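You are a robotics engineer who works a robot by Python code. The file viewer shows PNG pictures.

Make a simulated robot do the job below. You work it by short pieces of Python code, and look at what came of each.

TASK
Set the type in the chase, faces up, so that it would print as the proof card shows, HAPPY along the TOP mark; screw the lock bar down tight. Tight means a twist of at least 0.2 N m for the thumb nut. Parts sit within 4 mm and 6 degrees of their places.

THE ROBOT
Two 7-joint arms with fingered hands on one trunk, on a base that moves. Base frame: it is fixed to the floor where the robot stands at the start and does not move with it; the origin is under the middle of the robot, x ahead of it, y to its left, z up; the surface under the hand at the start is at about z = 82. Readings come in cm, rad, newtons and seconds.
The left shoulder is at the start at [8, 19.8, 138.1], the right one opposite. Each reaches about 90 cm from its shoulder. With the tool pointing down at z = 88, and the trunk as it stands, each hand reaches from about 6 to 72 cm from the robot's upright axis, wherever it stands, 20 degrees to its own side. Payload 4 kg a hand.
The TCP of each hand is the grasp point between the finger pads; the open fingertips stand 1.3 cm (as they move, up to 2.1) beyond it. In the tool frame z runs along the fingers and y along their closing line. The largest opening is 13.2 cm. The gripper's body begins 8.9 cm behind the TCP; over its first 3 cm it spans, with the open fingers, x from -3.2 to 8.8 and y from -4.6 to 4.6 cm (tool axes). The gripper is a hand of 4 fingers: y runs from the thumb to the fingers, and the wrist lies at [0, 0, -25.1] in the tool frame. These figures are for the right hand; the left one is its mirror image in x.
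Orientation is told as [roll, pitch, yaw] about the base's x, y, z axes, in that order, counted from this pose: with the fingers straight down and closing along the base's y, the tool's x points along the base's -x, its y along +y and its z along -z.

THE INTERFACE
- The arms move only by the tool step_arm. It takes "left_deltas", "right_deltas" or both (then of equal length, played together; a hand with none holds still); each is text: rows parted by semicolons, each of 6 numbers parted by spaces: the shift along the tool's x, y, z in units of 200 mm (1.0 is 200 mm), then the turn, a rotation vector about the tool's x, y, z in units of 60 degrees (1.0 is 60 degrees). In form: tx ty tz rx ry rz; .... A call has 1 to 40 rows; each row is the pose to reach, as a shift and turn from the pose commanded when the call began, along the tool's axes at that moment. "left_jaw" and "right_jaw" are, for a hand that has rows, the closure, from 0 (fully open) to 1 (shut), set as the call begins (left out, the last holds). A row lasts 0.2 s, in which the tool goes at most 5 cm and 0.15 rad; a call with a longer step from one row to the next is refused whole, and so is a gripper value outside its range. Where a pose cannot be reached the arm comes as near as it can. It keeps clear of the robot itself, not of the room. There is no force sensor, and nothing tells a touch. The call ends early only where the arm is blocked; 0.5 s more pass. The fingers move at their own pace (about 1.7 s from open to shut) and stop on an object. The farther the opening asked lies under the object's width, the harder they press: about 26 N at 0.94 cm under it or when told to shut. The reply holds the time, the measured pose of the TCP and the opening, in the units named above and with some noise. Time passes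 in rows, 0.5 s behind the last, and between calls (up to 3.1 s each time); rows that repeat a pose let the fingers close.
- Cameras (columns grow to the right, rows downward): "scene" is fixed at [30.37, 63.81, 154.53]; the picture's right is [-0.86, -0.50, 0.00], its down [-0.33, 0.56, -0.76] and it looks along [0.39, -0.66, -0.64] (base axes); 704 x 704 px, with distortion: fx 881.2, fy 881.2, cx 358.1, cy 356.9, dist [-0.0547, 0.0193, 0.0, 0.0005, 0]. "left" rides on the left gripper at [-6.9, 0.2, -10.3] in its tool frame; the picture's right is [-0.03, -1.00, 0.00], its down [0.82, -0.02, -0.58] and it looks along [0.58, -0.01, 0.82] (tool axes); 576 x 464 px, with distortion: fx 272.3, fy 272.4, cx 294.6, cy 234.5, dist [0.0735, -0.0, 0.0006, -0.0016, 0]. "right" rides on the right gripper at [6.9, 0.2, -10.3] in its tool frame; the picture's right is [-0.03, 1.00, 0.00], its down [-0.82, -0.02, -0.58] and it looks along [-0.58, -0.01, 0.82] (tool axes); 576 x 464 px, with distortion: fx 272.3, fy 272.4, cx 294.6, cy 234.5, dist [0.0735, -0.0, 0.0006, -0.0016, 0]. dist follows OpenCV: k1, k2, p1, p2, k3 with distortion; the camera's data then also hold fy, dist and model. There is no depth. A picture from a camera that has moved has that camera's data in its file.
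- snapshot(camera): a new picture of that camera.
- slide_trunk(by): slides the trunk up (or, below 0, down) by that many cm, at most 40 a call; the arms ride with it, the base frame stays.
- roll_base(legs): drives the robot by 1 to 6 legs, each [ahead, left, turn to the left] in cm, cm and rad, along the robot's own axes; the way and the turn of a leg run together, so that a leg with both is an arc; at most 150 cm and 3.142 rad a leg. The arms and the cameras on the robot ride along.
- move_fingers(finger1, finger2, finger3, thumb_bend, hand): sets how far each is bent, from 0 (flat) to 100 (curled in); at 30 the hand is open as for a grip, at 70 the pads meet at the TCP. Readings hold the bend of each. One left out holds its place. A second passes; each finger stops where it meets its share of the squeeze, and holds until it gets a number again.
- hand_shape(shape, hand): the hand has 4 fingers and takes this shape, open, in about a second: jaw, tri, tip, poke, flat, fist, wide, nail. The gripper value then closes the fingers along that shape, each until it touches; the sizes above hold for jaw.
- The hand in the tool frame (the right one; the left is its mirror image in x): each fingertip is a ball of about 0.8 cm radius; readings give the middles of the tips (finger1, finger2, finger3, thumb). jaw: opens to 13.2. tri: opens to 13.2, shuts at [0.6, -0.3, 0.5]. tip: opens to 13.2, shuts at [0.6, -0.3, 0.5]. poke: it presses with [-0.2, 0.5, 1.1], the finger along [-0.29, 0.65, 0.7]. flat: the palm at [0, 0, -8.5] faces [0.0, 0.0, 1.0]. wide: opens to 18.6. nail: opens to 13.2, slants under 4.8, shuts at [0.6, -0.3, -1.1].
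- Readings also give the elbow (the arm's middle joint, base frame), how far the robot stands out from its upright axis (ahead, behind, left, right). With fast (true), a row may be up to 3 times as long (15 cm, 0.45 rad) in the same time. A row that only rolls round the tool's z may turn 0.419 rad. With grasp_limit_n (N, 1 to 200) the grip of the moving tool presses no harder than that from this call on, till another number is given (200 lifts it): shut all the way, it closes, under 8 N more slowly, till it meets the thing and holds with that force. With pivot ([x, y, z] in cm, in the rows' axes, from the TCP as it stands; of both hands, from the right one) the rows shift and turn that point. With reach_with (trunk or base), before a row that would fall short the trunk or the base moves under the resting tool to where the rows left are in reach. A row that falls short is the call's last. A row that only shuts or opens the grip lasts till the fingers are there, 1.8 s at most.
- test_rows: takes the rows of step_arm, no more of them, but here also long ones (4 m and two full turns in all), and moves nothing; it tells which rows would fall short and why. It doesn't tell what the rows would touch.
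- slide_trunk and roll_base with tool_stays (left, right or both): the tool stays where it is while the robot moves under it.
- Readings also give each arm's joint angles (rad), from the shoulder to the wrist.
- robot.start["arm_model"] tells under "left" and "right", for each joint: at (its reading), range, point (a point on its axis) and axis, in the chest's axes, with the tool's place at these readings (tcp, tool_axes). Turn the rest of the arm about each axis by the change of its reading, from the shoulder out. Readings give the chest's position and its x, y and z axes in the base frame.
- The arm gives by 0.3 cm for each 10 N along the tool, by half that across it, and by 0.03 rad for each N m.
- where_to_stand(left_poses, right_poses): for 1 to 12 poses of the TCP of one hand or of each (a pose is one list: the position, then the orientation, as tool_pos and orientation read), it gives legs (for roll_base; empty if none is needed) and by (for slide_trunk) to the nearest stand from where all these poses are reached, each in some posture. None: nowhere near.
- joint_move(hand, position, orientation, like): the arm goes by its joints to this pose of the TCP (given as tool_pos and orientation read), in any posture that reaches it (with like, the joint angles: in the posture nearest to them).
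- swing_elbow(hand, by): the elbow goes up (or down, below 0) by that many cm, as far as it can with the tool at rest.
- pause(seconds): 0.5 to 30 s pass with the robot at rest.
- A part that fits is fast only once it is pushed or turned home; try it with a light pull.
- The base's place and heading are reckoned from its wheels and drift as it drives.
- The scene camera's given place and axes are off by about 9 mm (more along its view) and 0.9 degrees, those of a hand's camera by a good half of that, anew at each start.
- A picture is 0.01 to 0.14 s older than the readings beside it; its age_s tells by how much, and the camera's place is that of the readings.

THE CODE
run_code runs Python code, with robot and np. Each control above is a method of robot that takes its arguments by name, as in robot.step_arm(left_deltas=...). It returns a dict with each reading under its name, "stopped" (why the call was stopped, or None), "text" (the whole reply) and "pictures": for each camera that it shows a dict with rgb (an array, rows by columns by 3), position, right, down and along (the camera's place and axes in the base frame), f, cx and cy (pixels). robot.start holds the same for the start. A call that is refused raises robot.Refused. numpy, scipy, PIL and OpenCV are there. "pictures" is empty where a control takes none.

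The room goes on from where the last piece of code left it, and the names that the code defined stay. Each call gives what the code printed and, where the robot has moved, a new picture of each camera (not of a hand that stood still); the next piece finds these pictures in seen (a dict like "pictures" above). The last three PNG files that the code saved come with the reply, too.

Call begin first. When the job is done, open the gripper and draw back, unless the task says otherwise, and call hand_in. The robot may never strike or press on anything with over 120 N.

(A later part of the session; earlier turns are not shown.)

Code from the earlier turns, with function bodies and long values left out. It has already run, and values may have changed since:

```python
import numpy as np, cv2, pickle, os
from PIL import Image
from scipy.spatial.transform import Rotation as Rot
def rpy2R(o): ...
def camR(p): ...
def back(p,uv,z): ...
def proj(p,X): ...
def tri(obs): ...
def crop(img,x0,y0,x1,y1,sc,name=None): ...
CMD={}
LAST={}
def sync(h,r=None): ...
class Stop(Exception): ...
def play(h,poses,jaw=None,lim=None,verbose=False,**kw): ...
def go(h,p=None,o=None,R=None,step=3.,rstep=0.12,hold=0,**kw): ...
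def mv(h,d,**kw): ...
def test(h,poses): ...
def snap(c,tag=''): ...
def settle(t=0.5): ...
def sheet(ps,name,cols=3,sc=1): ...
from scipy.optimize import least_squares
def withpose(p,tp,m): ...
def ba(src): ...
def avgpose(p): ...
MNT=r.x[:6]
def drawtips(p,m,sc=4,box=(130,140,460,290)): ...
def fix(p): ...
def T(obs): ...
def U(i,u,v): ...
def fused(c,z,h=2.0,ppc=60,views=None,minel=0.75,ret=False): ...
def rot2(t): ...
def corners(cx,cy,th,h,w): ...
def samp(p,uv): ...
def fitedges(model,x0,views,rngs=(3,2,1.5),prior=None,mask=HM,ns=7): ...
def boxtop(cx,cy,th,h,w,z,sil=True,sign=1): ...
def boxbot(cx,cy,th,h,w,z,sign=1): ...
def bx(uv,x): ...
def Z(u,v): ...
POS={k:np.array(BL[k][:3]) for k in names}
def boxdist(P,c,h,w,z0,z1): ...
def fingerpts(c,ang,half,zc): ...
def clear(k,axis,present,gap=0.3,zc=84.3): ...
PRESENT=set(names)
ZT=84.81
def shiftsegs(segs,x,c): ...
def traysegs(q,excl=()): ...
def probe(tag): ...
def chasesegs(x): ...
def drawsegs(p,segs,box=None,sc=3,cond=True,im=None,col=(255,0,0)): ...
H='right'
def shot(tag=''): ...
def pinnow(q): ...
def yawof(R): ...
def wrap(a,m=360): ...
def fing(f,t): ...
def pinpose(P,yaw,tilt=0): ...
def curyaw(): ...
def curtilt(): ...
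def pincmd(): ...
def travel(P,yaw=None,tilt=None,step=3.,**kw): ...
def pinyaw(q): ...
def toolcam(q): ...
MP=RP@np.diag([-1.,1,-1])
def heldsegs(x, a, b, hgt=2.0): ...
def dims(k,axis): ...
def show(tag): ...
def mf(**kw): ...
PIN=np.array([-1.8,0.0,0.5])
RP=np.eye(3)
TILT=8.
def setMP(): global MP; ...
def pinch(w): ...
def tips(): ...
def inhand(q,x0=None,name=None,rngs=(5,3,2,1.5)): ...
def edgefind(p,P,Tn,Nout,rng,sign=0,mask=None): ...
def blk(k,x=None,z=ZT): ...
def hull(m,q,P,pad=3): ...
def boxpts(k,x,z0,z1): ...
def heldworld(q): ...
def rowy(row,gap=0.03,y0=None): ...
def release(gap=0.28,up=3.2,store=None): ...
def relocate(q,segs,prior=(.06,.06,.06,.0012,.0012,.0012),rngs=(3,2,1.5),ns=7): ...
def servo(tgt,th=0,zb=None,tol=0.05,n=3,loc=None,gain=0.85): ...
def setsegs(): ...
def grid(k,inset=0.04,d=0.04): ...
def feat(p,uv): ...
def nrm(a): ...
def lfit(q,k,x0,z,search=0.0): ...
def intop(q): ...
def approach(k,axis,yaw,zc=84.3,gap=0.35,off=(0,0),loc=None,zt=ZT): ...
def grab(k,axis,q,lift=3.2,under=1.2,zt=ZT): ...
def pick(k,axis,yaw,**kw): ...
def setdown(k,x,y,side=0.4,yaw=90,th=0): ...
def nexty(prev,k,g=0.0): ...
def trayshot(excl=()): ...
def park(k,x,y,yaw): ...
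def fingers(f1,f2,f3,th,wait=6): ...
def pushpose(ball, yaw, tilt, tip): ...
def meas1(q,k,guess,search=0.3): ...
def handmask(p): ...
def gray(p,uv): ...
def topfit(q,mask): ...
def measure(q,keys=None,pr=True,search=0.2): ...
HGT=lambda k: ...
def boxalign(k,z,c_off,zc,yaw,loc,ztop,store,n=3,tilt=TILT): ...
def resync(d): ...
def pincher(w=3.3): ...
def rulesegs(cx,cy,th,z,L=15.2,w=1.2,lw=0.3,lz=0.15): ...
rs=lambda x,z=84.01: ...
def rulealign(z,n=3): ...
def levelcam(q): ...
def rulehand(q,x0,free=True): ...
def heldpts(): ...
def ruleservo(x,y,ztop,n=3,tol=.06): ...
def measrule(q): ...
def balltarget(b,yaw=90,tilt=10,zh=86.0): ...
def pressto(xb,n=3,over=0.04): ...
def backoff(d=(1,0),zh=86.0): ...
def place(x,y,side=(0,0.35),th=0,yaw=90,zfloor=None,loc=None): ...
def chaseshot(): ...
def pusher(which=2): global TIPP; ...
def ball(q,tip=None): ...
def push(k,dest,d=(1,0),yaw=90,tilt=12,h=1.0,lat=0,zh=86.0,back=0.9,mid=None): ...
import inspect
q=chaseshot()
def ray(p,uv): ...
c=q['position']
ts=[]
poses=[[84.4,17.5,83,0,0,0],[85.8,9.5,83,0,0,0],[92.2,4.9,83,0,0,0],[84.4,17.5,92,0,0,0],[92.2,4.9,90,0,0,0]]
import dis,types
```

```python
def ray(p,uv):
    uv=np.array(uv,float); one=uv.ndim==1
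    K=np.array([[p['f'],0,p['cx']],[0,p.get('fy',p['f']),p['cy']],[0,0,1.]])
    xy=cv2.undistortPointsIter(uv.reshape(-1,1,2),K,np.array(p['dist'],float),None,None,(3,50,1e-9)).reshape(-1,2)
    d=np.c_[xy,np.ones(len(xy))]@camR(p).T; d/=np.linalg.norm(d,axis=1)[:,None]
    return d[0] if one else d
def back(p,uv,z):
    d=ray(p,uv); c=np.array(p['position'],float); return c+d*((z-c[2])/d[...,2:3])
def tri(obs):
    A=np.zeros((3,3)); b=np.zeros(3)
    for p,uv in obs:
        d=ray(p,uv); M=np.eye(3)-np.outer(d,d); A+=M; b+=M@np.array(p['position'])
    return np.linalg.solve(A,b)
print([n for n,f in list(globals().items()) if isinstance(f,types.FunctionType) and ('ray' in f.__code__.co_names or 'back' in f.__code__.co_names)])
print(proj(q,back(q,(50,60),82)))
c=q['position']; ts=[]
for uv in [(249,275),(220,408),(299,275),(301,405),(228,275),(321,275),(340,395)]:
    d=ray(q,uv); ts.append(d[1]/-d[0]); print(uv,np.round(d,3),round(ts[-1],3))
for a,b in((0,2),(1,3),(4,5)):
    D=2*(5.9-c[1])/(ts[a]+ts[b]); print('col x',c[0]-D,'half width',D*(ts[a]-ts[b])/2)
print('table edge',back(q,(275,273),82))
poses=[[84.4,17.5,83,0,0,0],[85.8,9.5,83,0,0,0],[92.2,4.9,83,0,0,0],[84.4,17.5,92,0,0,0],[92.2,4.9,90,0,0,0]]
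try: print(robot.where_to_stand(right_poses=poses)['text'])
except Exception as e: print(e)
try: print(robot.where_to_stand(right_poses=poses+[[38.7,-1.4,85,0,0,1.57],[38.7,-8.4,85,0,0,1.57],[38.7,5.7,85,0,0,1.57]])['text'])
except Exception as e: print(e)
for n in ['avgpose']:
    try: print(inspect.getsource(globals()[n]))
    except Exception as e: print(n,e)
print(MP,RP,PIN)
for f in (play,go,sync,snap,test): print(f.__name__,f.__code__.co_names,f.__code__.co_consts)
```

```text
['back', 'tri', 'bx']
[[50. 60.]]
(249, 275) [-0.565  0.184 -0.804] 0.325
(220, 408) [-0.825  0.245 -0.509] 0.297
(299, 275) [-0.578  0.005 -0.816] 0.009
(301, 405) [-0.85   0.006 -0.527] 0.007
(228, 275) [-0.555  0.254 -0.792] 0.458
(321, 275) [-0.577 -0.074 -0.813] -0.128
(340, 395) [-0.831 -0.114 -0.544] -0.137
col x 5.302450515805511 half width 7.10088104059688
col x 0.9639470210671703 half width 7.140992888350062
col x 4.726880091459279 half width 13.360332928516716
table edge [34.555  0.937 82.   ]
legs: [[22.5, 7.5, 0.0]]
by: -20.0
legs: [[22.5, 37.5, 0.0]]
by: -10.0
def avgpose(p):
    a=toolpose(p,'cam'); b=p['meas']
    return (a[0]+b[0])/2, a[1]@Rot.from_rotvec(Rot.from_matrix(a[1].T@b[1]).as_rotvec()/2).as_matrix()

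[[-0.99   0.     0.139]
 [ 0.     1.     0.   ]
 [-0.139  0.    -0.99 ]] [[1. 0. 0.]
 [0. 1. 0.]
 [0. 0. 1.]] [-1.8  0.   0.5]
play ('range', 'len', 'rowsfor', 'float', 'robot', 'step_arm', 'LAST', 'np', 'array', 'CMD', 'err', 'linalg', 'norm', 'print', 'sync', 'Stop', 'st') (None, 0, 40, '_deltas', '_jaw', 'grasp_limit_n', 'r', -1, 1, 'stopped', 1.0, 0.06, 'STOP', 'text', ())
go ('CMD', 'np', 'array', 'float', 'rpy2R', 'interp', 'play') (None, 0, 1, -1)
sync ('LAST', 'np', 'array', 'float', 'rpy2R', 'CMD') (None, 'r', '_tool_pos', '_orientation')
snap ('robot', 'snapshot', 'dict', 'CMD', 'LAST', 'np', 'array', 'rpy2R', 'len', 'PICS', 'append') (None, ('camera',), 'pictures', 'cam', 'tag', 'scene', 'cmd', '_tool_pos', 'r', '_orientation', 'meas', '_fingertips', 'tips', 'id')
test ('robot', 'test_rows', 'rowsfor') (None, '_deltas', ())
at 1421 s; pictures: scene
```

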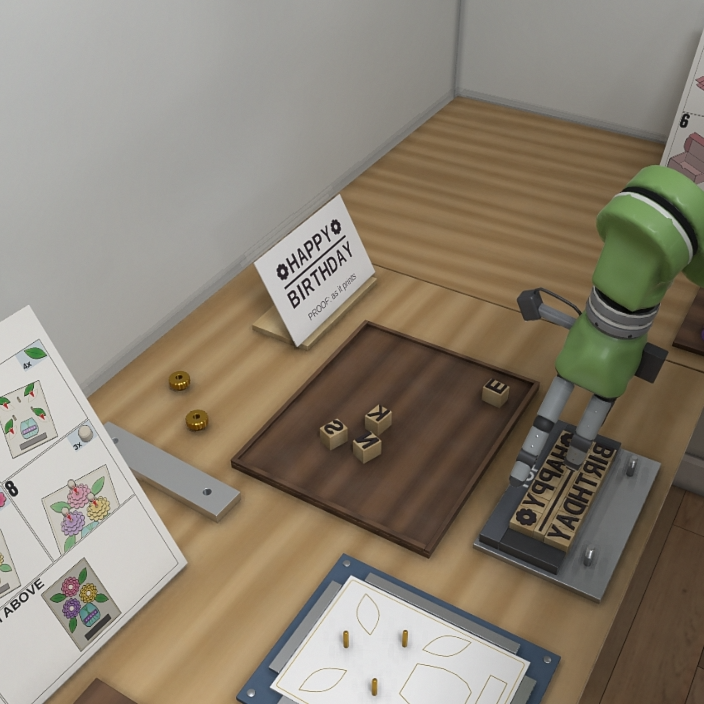

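```python
travel([47,-4,97],90,TILT); travel([50,-4,97],0,TILT); settle()
before=CMD[H]; base0=np.array(LAST['r']['robot x, y, heading'])
r=robot.roll_base(legs=[[19,8,0]]); LAST['r']=r; print(r['stopped']); 
r=settle(3); print(r['text'])
```

```text
None
t: 1432.3
left_tool_pos: [42.28, 73.58, 102.94]
left_orientation: [0.001, 0.004, 1.483]
left_width: 13.2
left_shape: jaw
left_bend: [30.0, 30.0, 30.0, 30.0]
left_fingertips: [[-1.86, 7.35, 0.54], [1.83, 7.42, 0.51], [1.86, -7.42, 0.45], [-1.79, -7.4, 0.51]]
left_joint angles: [1.484, -0.34, 1.403, 0.915, 2.063, 2.616, -2.646]
left_elbow: [39.73, 44.25, 119.22]
right_tool_pos: [66.92, 3.84, 97.71]
right_orientation: [-0.003, 0.139, 0.001]
right_width: 18.79
right_shape: fingers
right_bend: [0.0, 54.0, 54.0, 23.0]
right_fingertips: [[1.8, 10.28, -1.31], [-1.84, 3.55, 0.48], [-1.81, -3.37, 0.44], [1.77, -9.93, -1.01]]
right_joint angles: [-0.304, -0.607, 1.257, 1.281, 1.873, 2.88, 0.576]
right_elbow: [41.71, -5.29, 115.23]
trunk travel left (down, up): [-81.1, 2.9]
robot x, y, heading: [30.61, 13.49, -0.004]
stands out: [46.1, 27.5, 69.5, 29.3]
chest position: [30.66, 13.8, 140.17]
chest axes: [[1.0, -0.0032, -0.0007], [0.0032, 1.0, -0.0011], [0.0008, 0.0011, 1.0]]
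at 1432 s; pictures: scene, right, left
```

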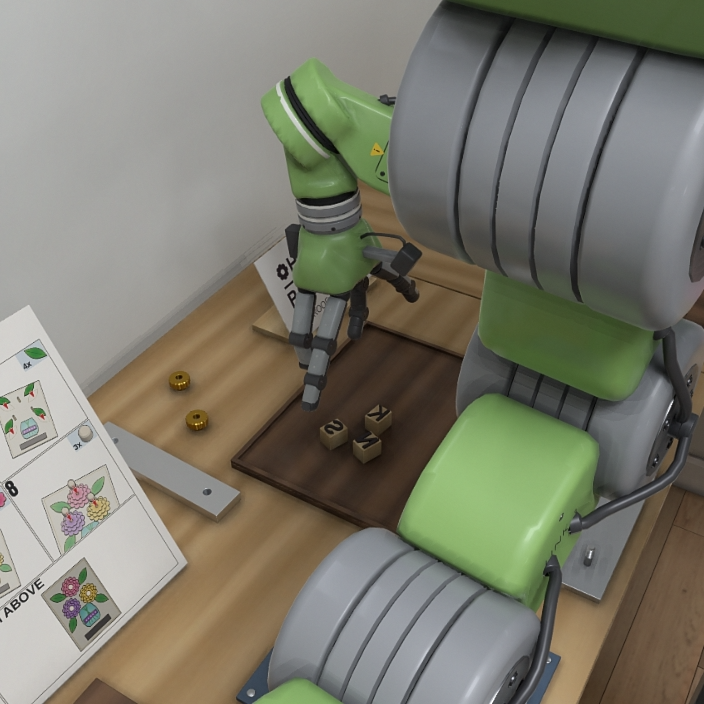

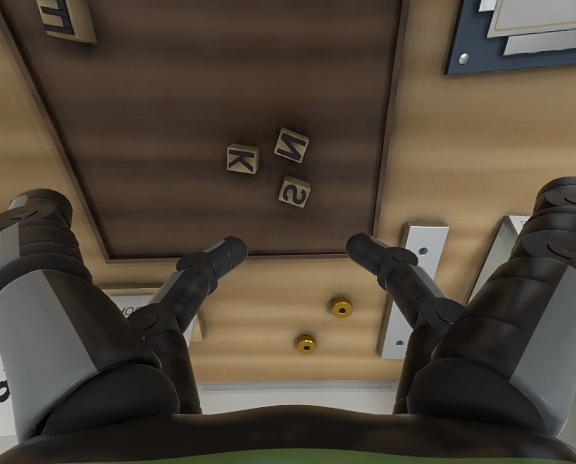

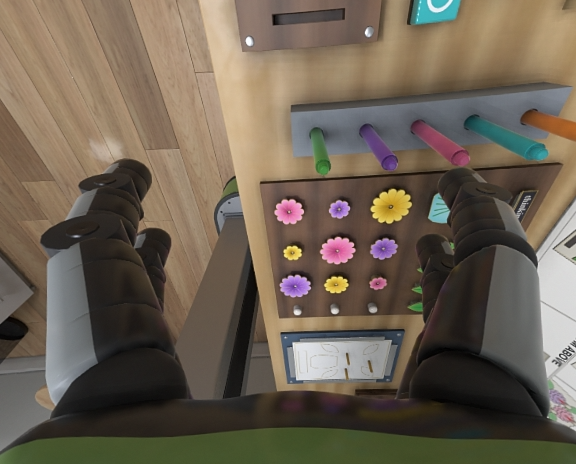

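```python
def avgsync(h,n=5):
    P=[];O=[]
    for i in range(n):
        r=settle(.5); P.append(r[h+'_tool_pos']); O.append(rpy2R(r[h+'_orientation']))
    CMD[h]=(np.mean(P,0),Rot.from_matrix(np.array(O)).mean().as_matrix())
avgsync('left',1); mv('left',[0,0,6]); 
avgsync(H)
print(pincmd(),curyaw())
q=shot(); 
for k in PRESENT: print(k,lfit(q,k,POS[k],ZT,.5)[0]-POS[k])
V=[]
for P in ([80,5,92],[86,5,89],[86,10,89]):
    travel(P,0,TILT); settle(); V.append(shot())
sheet([crop(v['rgb'],150,100,430,340,2) for v in V],'a.png',cols=2)
```

```text
[68.633  3.84  96.965] 0.08111132661923755
E [-0.177 -0.257 -0.005]
N [-0.17  -0.232 -0.001]
K [-0.165 -0.245 -0.005]
S [-0.092 -0.273 -0.019]
at 1442 s; pictures: scene, right, left, a.png
```

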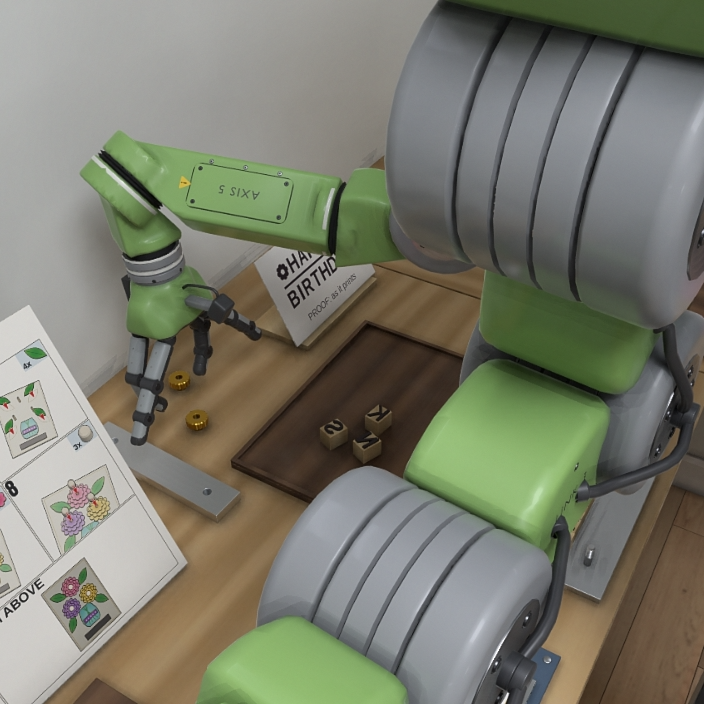

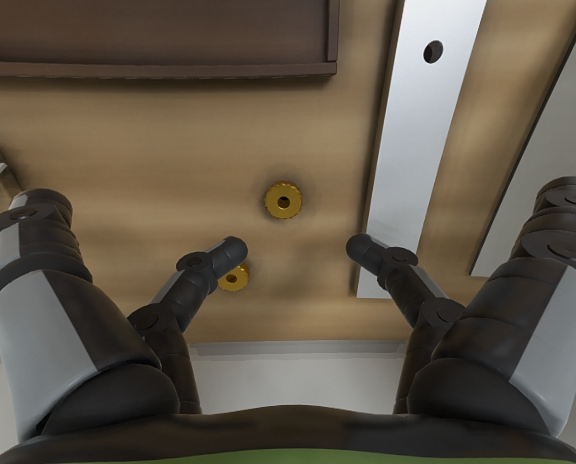

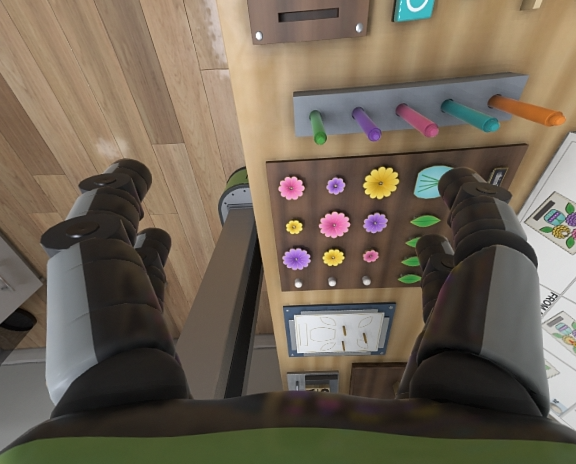

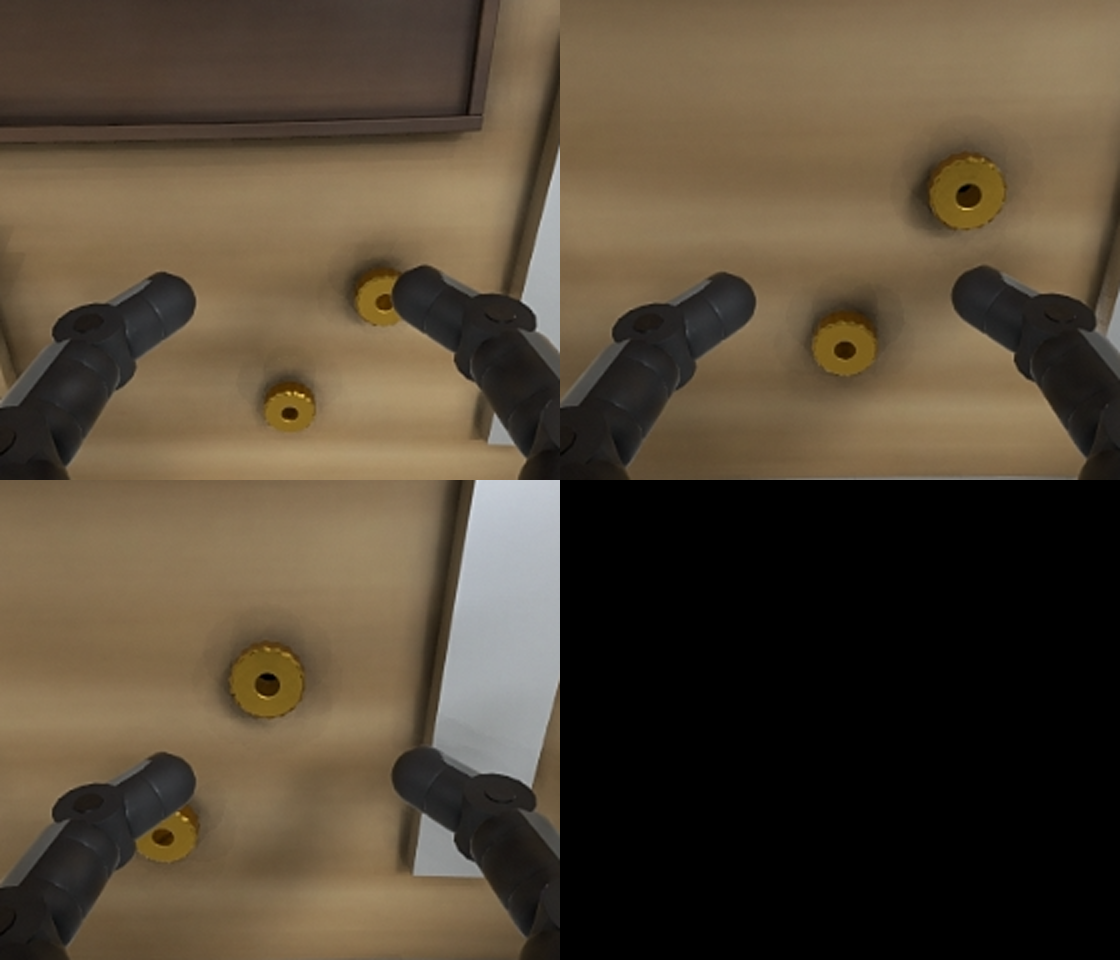

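```python
from scipy.ndimage import map_coordinates, gaussian_filter1d
def samp(q,uv): 
    im=q['rgb'].astype(np.float32); return np.stack([map_coordinates(im[...,c],[uv[:,1],uv[:,0]],order=1,mode='nearest') for c in range(3)],-1)
def ringedge(q,c,r0,rng,fe,sign,angs=np.arange(0,360,10),M=np.eye(3)):
    # edge points along radial lines in the plane through c
    rs_=np.arange(r0-rng,r0+rng+.001,.02); out=[];S=[]
    for a in np.radians(angs):
        d=M@np.array([np.cos(a),np.sin(a),0]); uv=proj(q,c+rs_[:,None]*d)
        if uv.min()<1 or uv[:,0].max()>q['rgb'].shape[1]-2 or uv[:,1].max()>q['rgb'].shape[0]-2: continue
        g=gaussian_filter1d(fe(samp(q,uv)),2,order=1,mode='nearest')*sign; i=np.argmax(g)
        if 0<i<len(g)-1: out.append(uv[i]); S.append(g[i])
    return np.array(out),np.array(S)
lum=lambda c:c[:,0]*.5+c[:,1]*.5
gold=lambda c:(c[:,0]-c[:,2])/(c[:,0]+c[:,2]+10)
def circfit(q,c,r0,fe=lum,sign=1,rngs=(.3,.18,.12),angs=np.arange(0,360,10),fixr=False):
    c=np.array(c,float); r=r0
    for rng in rngs:
        uv,S=ringedge(q,c,r,rng,fe,sign,angs); P=back(q,uv,c[2])[:,:2]; w=np.clip(S/np.median(S),0,1)
        s=least_squares(lambda x:np.r_[w*(np.linalg.norm(P-x[:2],axis=1)-x[2]),(x[2]-r0)*(10 if fixr else .3)],[*c[:2],r],loss='cauchy',f_scale=.03); c[:2]=s.x[:2]; r=s.x[2]
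    return c,r,np.median(np.abs(s.fun))
obs={'n1':[(V[1],(150+(968-560)/2,100+195/2)),(V[2],(283.5,202))],'n2':[(V[0],(150+289/2,100+413/2)),(V[1],(150+(845-560)/2,100+350/2))]}
for k,o in obs.items():
    X=tri(o); 
    for it in range(2):
        o2=[]
        for v,uv in o:
            c,r,res=circfit(v,back(v,uv,X[2]),.42); o2.append((v,proj(v,c)[0]))
        X=tri(o2)
    print(k,X,r,res)
    for v,uv in o2:
        c=back(v,uv,83.1); print('   ',c,circfit(v,c,1.3,gold,-1,angs=np.arange(-80,81,8)))
Image.fromarray(np.hstack([crop(V[1]['rgb'],325,170,385,230,9),crop(V[0]['rgb'],265,275,325,335,9)])).save('a.png')
s=snap('scene'); Image.fromarray(crop(s['rgb'],155,360,225,440,9)).save('b.png')
```

```text
n1 [85.236  9.012 83.381] 0.4310387109333116 0.0016925665803386415
    [85.344  9.072 83.1  ] (array([85.281,  9.023, 83.1  ]), np.float64(1.36440343270078), np.float64(0.01728479543064871))
    [85.33   8.995 83.1  ] (array([85.283,  8.973, 83.1  ]), np.float64(1.3521287748888906), np.float64(0.015975840264028804))
n2 [91.866  4.507 83.011] 0.43926979895811064 0.0028105179656791046
    [91.786  4.515 83.1  ] (array([91.684,  4.491, 83.1  ]), np.float64(1.3006970940796225), np.float64(0.017115609571645263))
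    [91.803  4.505 83.1  ] (array([91.849,  4.493, 83.1  ]), np.float64(1.2983395789825394), np.float64(0.013783655859719317))
at 1442 s; pictures: a.png, b.png
```

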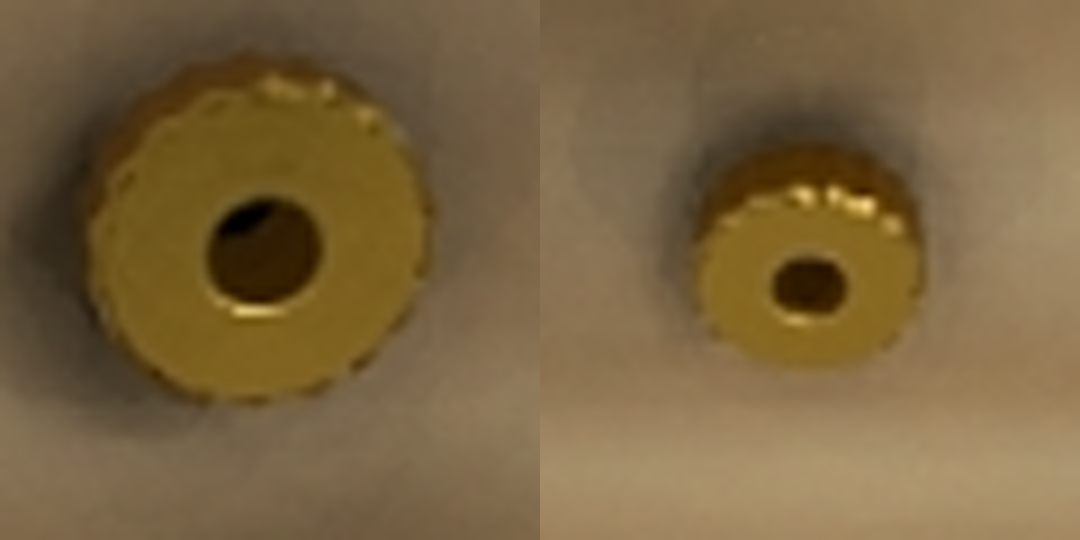

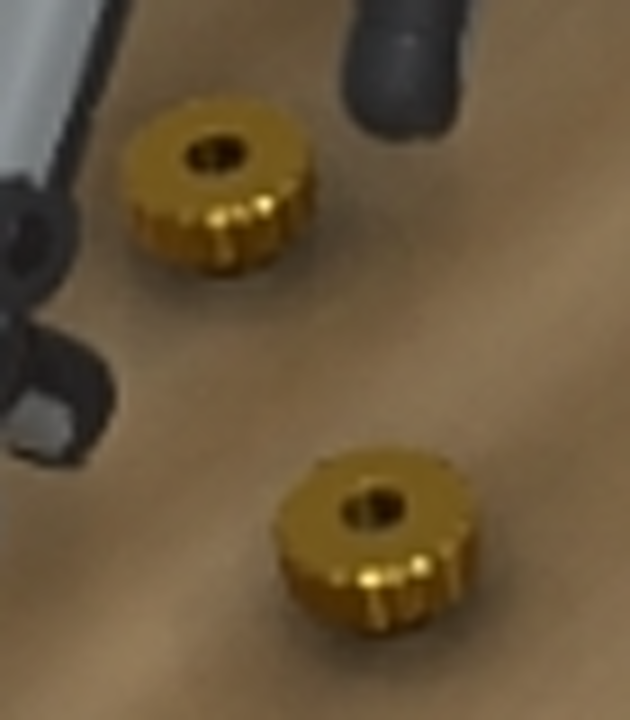

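```python
v=V[2]
print(v['position'])
print('wall/table end',back(v,[(290,341),(290,355)],81.9))
print('card stand',back(v,[(3,170),(20,188)],82.3))
print('board base',back(v,[(471,275),(553,88),(575,45)],82.5))
print('bar',back(v,[(433,51),(358,297),(393,298),(405,0),(487,0)],83.1))
travel([90,8,89],-20,TILT); settle(); V.append(shot())
travel([91.8,4.5,86.5],-20,TILT); settle(); V.append(shot())
for k,g in (('n1',[85.3,9.0,83.3]),('n2',[91.8,4.5,83.3])):
    o2=[]
    for v in V:
        uv=proj(v,g)[0]
        if uv.min()<15 or v['mask'][int(uv[1]),int(uv[0])]: continue
        c,r,res=circfit(v,g,.43); o2.append((v,proj(v,c)[0])); print(k,c,round(r,3))
    print(k,tri(o2))
Image.fromarray(crop(V[-1]['rgb'],200,150,400,310,4)).save('a.png')
```

```text
[ 78.633  10.119 101.39 ]
wall/table end [[100.337   8.897  81.9  ]
 [102.278   8.828  81.9  ]]
card stand [[83.05  -9.368 82.3  ]
 [84.269 -8.948 82.3  ]]
board base [[92.302 23.941 82.5  ]
 [79.178 24.868 82.5  ]
 [77.249 25.086 82.5  ]]
bar [[76.991 17.557 83.1  ]
 [93.995 14.904 83.1  ]
 [94.137 17.821 83.1  ]
 [74.854 15.683 83.1  ]
 [75.138 19.672 83.1  ]]
n1 [85.202  9.022 83.3  ] 0.427
n1 [85.272  9.031 83.3  ] 0.434
n1 [85.258  9.006 83.3  ] 0.432
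n1 [85.13  8.99 83.3 ] 0.445
n1 [85.135  9.031 83.3  ] 0.467
n1 [85.148  9.004 83.482]
n2 [91.608  4.521 83.3  ] 0.419
n2 [91.665  4.515 83.3  ] 0.431
n2 [91.656  4.481 83.3  ] 0.425
n2 [91.483  4.504 83.3  ] 0.423
n2 [91.535  4.511 83.3  ] 0.43
n2 [91.45   4.545 83.517]
at 1445 s; pictures: scene, right, a.png
```

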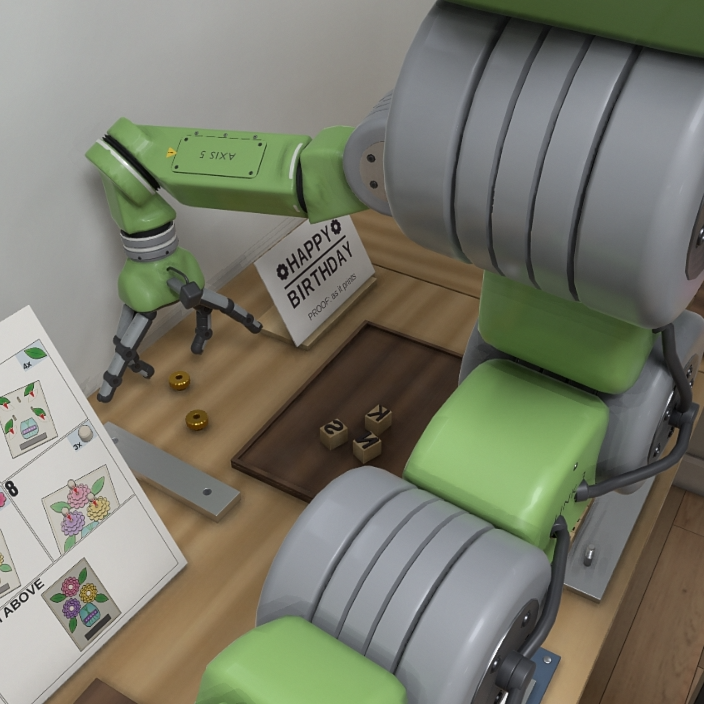

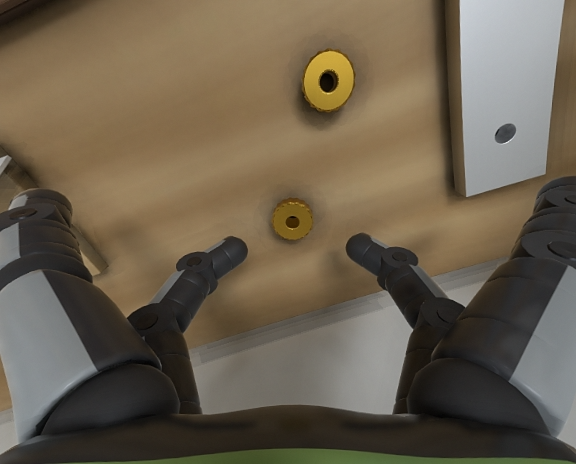

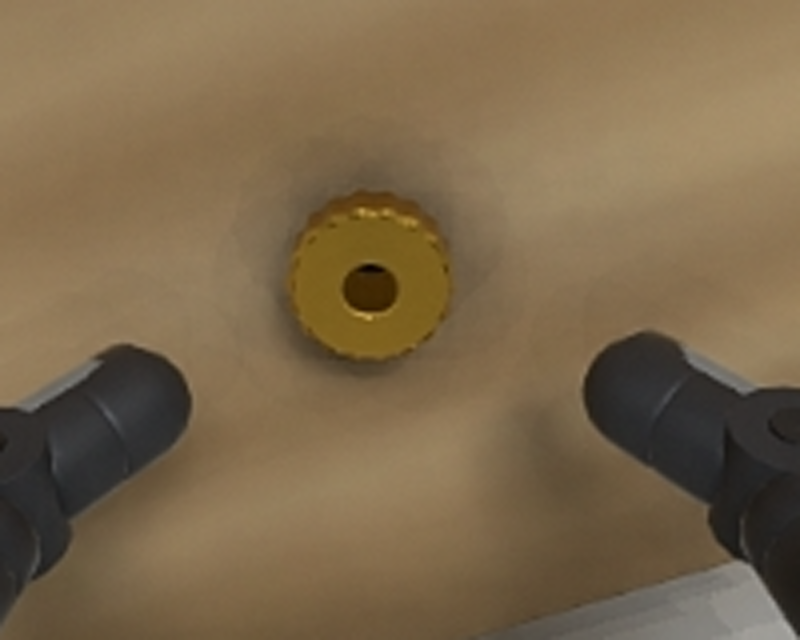

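```python
RH=0.43
def nutsee(q,g):
    g=np.array(g,float)
    # coarse: darkest blob near the guess
    G=np.mgrid[-.6:.61:.1,-.6:.61:.1].reshape(2,-1).T; a=np.radians(np.arange(0,360,30)); ring=np.c_[np.cos(a),np.sin(a),0*a]
    sc=[lum(samp(q,proj(q,g+[*d,0]+ring*.7))).mean()-lum(samp(q,proj(q,g+[*d,0]+ring*.25))).mean() for d in G]
    c,r,res=circfit(q,g+[*G[np.argmax(sc)],0],RH,rngs=(.2,.12)); return c,r,res
def nutpick(g,yaw,dz=0.5,loc=shot,lim=10):
    g=np.array(g,float)
    pinch(3.4)
    for z in (g[2]+1.5,g[2]-dz):
        travel([*g[:2],z] if z>g[2] else pincmd()+[0,0,-1.5-dz],yaw,TILT,step=1.5 if z>g[2] else .5); settle()
        for it in range(3):
            q=loc(); c,r,res=nutsee(q,g); e=np.r_[c[:2],z]-pinnow(q); print(' z',z,'nut',np.round(c,2),round(r,3),round(res,3),'e',np.round(e,2))
            if np.abs(e).max()>.7 or abs(r-RH)>.08: raise Stop()
            if np.abs(e).max()<.07 or it==2: break
            travel(pincmd()+e*.85,step=.3); settle()
    mv(H,[0,0,0],lim=lim); pinch(1.4); settle(); print(' closed',tips())
    return shot()
def levelcam(q):
    t=dict(q); t['mask']=None; return withpose(t,(-MP.T@PIN,MP.T),MNT)
def nutinhand(q,z=0.5):
    t=levelcam(q); c,r,res=nutsee(t,[0,0,z]); c2,r2,res2=circfit(t,c,1.3,gold,-1,angs=np.r_[np.arange(-60,61,8)],fixr=False)
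    print(' in hand hole',np.round(c,2),round(r,3),'rim',np.round(c2,2),round(r2,3)); return c
q=nutpick([91.45,4.52,83.5],-20); nutinhand(q); i1=crop(q['rgb'],230,190,360,290,5)
travel(pincmd()+[0,0,3],step=.6); settle(); q=shot(); nutinhand(q); print(tips())
sheet([i1,crop(q['rgb'],230,190,360,290,5)],'a.png',cols=2)
```

```text
z 85.0 nut [91.42  4.53 83.5 ] 0.426 0.002 e [-0.07  0.02  0.16]
 z 85.0 nut [91.46  4.51 83.5 ] 0.428 0.001 e [0.01 0.02 0.  ]
 z 83.0 nut [91.52  4.55 83.5 ] 0.424 0.001 e [0.19 0.04 0.01]
 z 83.0 nut [91.44  4.47 83.5 ] 0.428 0.003 e [ 0.06  0.08 -0.01]
 z 83.0 nut [91.38  4.68 83.5 ] 0.426 0.002 e [-0.09  0.04 -0.02]
 closed gap 2.87 mid -0.14 z 0.63 0.79 | spread [10.28 -1.31] [-10.3   -1.28]
 in hand hole [-0.21 -0.19  0.5 ] 0.418 rim [-0.27 -0.21  0.5 ] 1.292
 in hand hole [-0.27 -0.53  0.5 ] 0.295 rim [-0.29 -0.59  0.5 ] 1.261
gap 2.85 mid -0.07 z 0.77 0.67 | spread [10.28 -1.31] [-10.44  -1.28]
at 1457 s; pictures: scene, right, a.png
```

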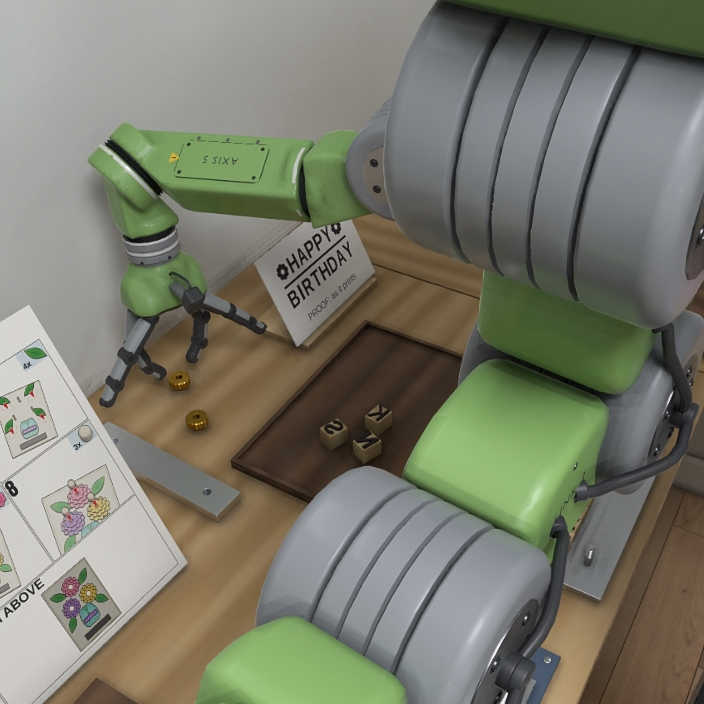

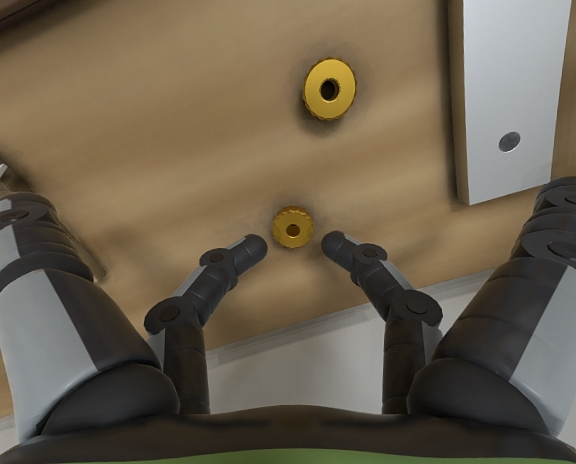

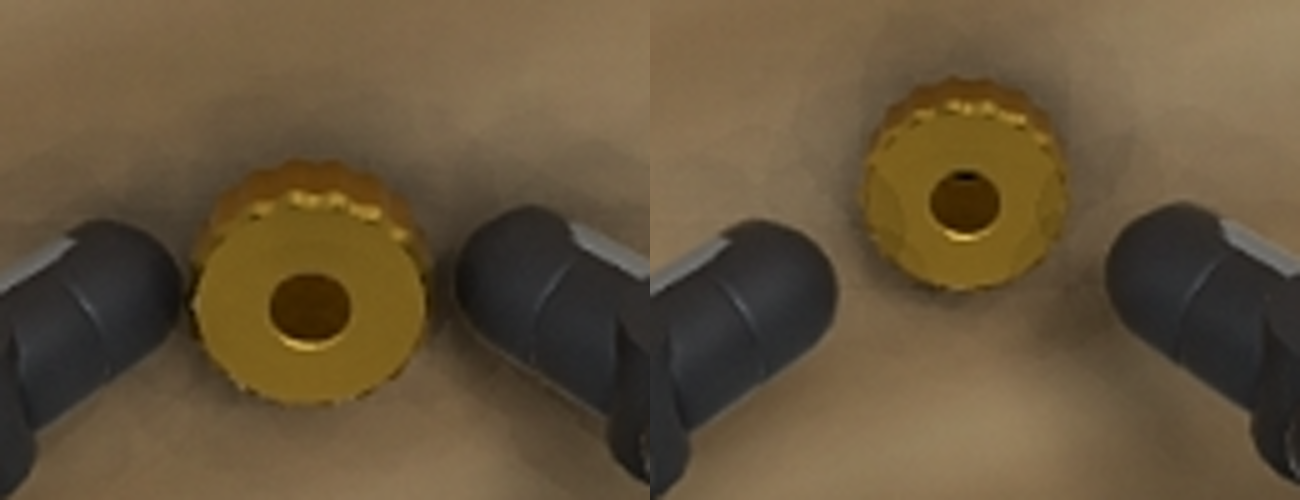

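```python
q=nutpick([91.45,4.6,83.5],-20,dz=.25); nutinhand(q,.25); i1=crop(q['rgb'],230,190,360,290,5)
T_=np.array(LAST['r'][H+'_fingertips']); gap=T_[1,1]-T_[2,1]-1.6
if gap<2.55:
    travel(pincmd()+[0,0,3],step=.6); settle(); q=shot(); nutinhand(q,.25); print(tips())
sheet([i1,crop(q['rgb'],230,190,360,290,5)],'a.png',cols=2)
```

```text
z 85.0 nut [91.35  4.44 83.5 ] 0.427 0.002 e [0.11 0.01 0.22]
 z 85.0 nut [91.37  4.52 83.5 ] 0.428 0.001 e [ 0.05 -0.01 -0.09]
 z 85.0 nut [91.36  4.52 83.5 ] 0.429 0.002 e [ 0.05 -0.01 -0.09]
 z 83.25 nut [91.47  4.57 83.5 ] 0.426 0.003 e [-0.02  0.03  0.  ]
 closed gap 2.07 mid -0.05 z 0.54 0.56 | spread [10.28 -1.31] [-10.44  -1.39]
 in hand hole [-0.03 -0.    0.25] 0.426 rim [-0.05 -0.03  0.25] 1.287
 in hand hole [-0.04 -0.    0.25] 0.426 rim [-0.12 -0.02  0.25] 1.301
gap 2.07 mid -0.05 z 0.54 0.56 | spread [10.28 -1.31] [-10.44  -1.39]
at 1467 s; pictures: scene, right, a.png
```

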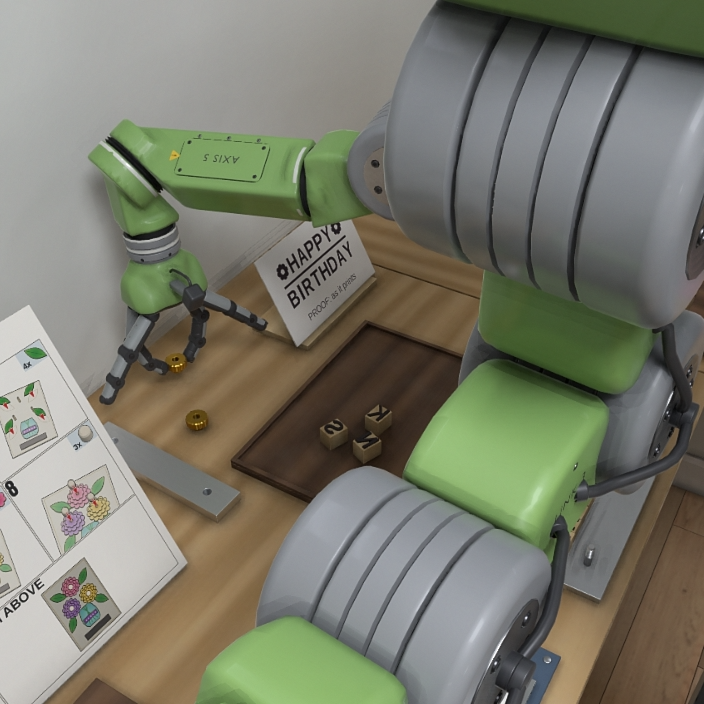

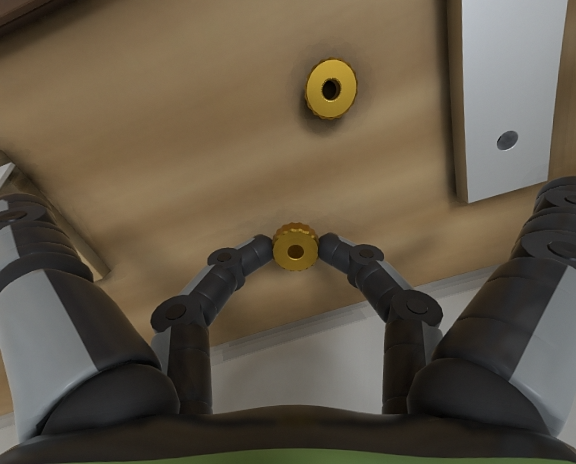

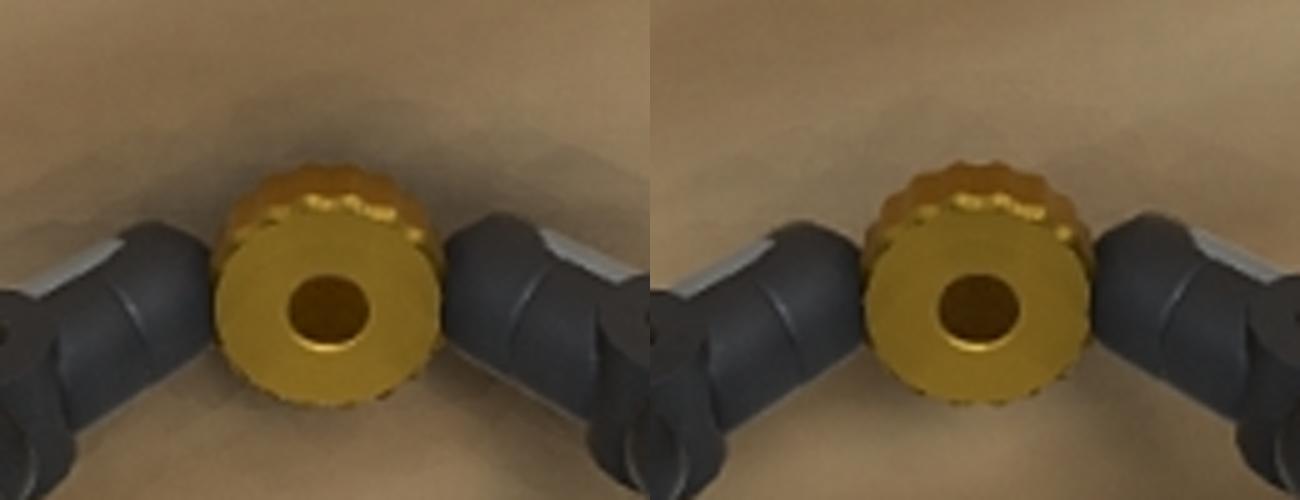

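```python
s=snap('scene'); Image.fromarray(crop(s['rgb'],140,330,220,440,8)).save('b.png')
def nutpark(x,y,yaw=0,zp=84.05):
    travel([*pincmd()[:2],89]); travel([x,y,89],yaw,TILT); travel([x,y,zp+.6],step=1.2); settle()
    q=shot(); e=zp-pinnow(q)[2]; print(' e',e); nutinhand(q,.25)
    travel(pincmd()+[0,0,e-.12],step=.15); settle(); q=shot(); print(' down',pinnow(q),pincmd()); nutinhand(q,.25)
    pinch(3.1); settle(); print(tips()); travel(pincmd()+[0,0,3],step=.6); settle()
    q=shot(); c=nutsee(q,[x,y,84.3]); print(c); return c[0],crop(q['rgb'],230,170,360,290,4)
N2,i1=nutpark(59,-3.5)
Image.fromarray(i1).save('a.png')
```

```text
e -0.6159391531631826
 in hand hole [-0.04 -0.    0.25] 0.429 rim [-0.04 -0.01  0.25] 1.302
 down [58.903 -3.556 83.917] [59.    -3.5   83.914]
 in hand hole [ 0.01 -0.02  0.25] 0.432 rim [-0.05 -0.03  0.25] 1.361
gap 3.18 mid 0.01 z 0.60 0.57 | spread [10.28 -1.31] [-10.44  -1.39]
(array([58.821, -3.503, 84.3  ]), np.float64(0.43040886738868317), np.float64(0.0018374156016691123))
at 1478 s; pictures: scene, right, b.png, a.png
```

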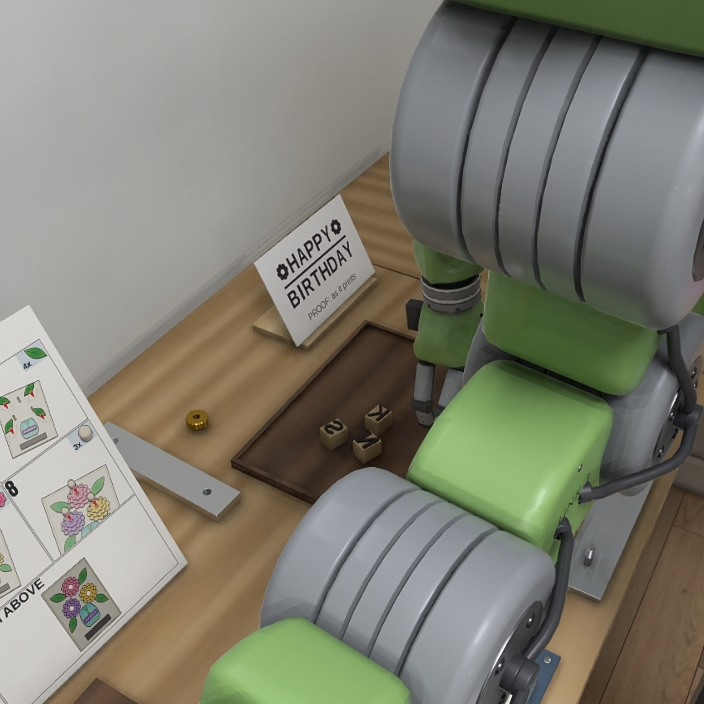

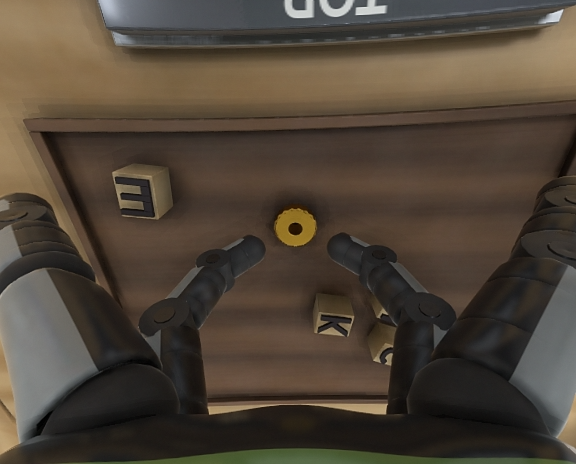

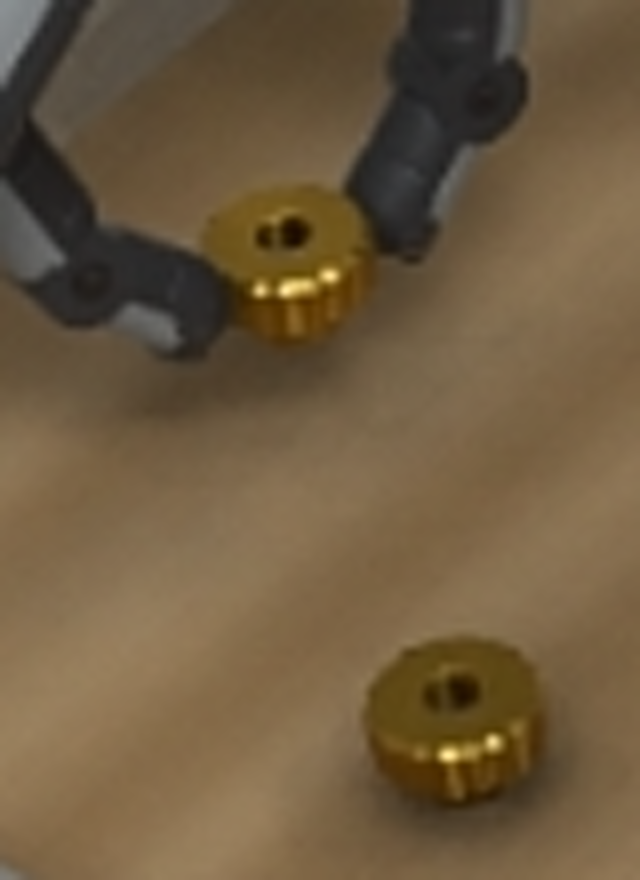

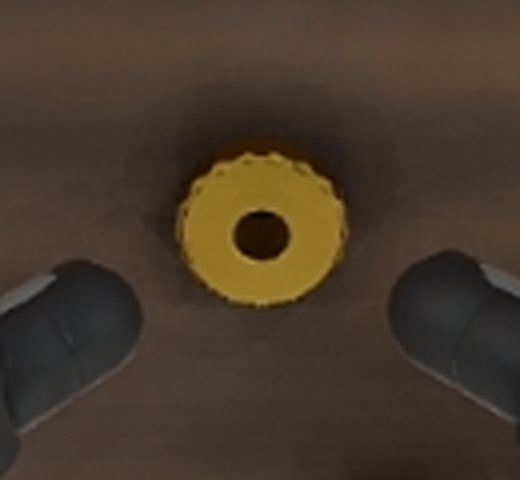

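```python
travel([*pincmd()[:2],89]); travel([85.15,9.0,89],0,TILT)
q=nutpick([85.15,9.0,83.5],0,dz=.25); nutinhand(q,.25); i0=crop(q['rgb'],230,170,360,290,4)
T_=np.array(LAST['r'][H+'_fingertips']); gap=T_[1,1]-T_[2,1]-1.6
assert 1.9<gap<2.4
travel(pincmd()+[0,0,3],step=.6); settle(); q=shot(); c=nutinhand(q,.25); assert np.abs(c[:2]).max()<.25
N1,i1=nutpark(59,4.5)
sheet([i0,i1],'a.png',cols=2)
```

```text
z 85.0 nut [85.18  8.99 83.5 ] 0.425 0.002 e [-0.17  0.12  0.26]
 z 85.0 nut [85.06  9.   83.5 ] 0.431 0.001 e [ 0.01 -0.03 -0.02]
 z 83.25 nut [85.1   9.03 83.5 ] 0.429 0.002 e [ 0.27 -0.1  -0.23]
 z 83.25 nut [85.14  9.11 83.5 ] 0.428 0.0 e [ 0.12 -0.04  0.06]
 z 83.25 nut [85.03  9.   83.5 ] 0.43 0.002 e [-0.04  0.05  0.02]
 closed gap 2.08 mid 0.06 z 0.65 0.54 | spread [10.28 -1.31] [-10.33  -1.29]
 in hand hole [-0.05  0.07  0.25] 0.43 rim [-0.18  0.08  0.25] 1.389
 in hand hole [-0.06  0.07  0.25] 0.428 rim [-0.08  0.08  0.25] 1.28
 e -0.6632838641329357
 in hand hole [-0.06  0.07  0.25] 0.431 rim [-0.03  0.06  0.25] 1.283
 down [58.957  4.636 83.923] [59.     4.5   83.867]
 in hand hole [-0.01  0.06  0.25] 0.435 rim [-0.06  0.04  0.25] 1.359
gap 3.35 mid 0.03 z 0.53 0.54 | spread [10.28 -1.31] [-10.24  -1.35]
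(array([58.901,  4.714, 84.3  ]), np.float64(0.42897746963608824), np.float64(0.0013239523627428529))
at 1503 s; pictures: scene, right, a.png
```

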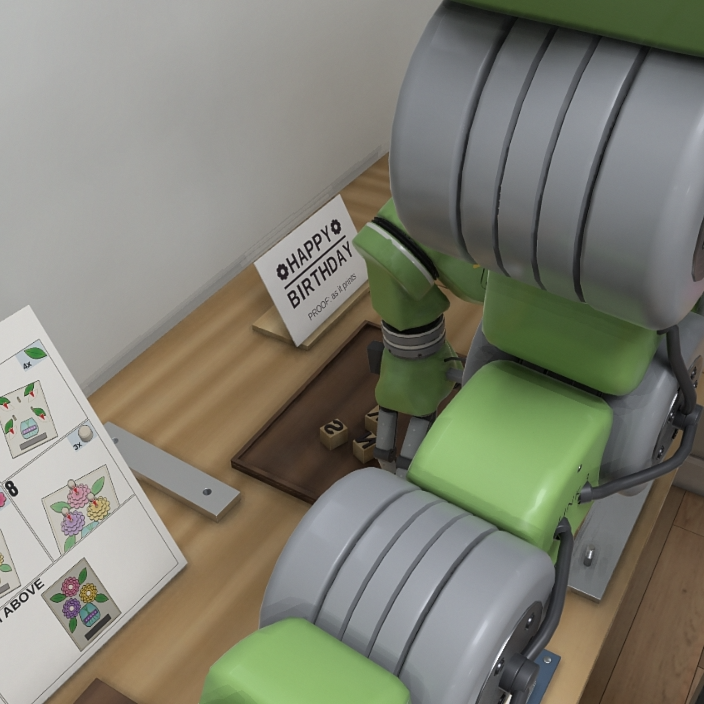

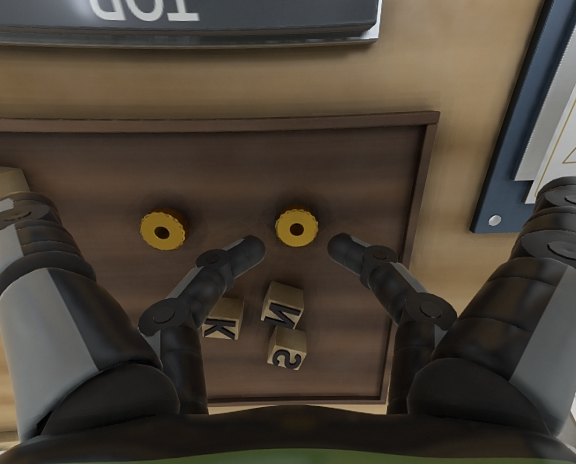

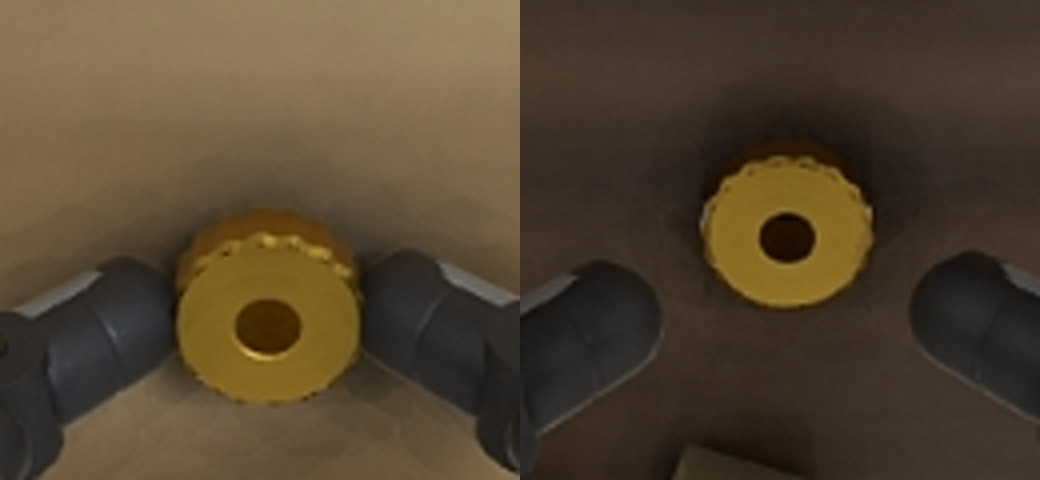

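```python
travel([*pincmd()[:2],91]); 
mv(H,[0,0,0],lim=200)
LAST['r']=robot.hand_shape(shape='jaw',hand=H); settle(1)
go(H,[72,11,92],[0,0,0],jaw=0.5); settle(1.5); print(LAST['r'][H+'_fingertips'],LAST['r'][H+'_width'])
VB=[shot()]
for P in ([80,12,90],[87,12,90]):
    go(H,P,[0,0,0]); settle(); VB.append(shot())
sheet(VB,'a.png',cols=2)
```

```text
[[1.81, 4.14, 0.55], [-1.73, 4.02, 0.53], [-1.78, -4.12, 0.54], [1.89, -4.08, 0.54]] 6.49
at 1514 s; pictures: scene, right, a.png
```

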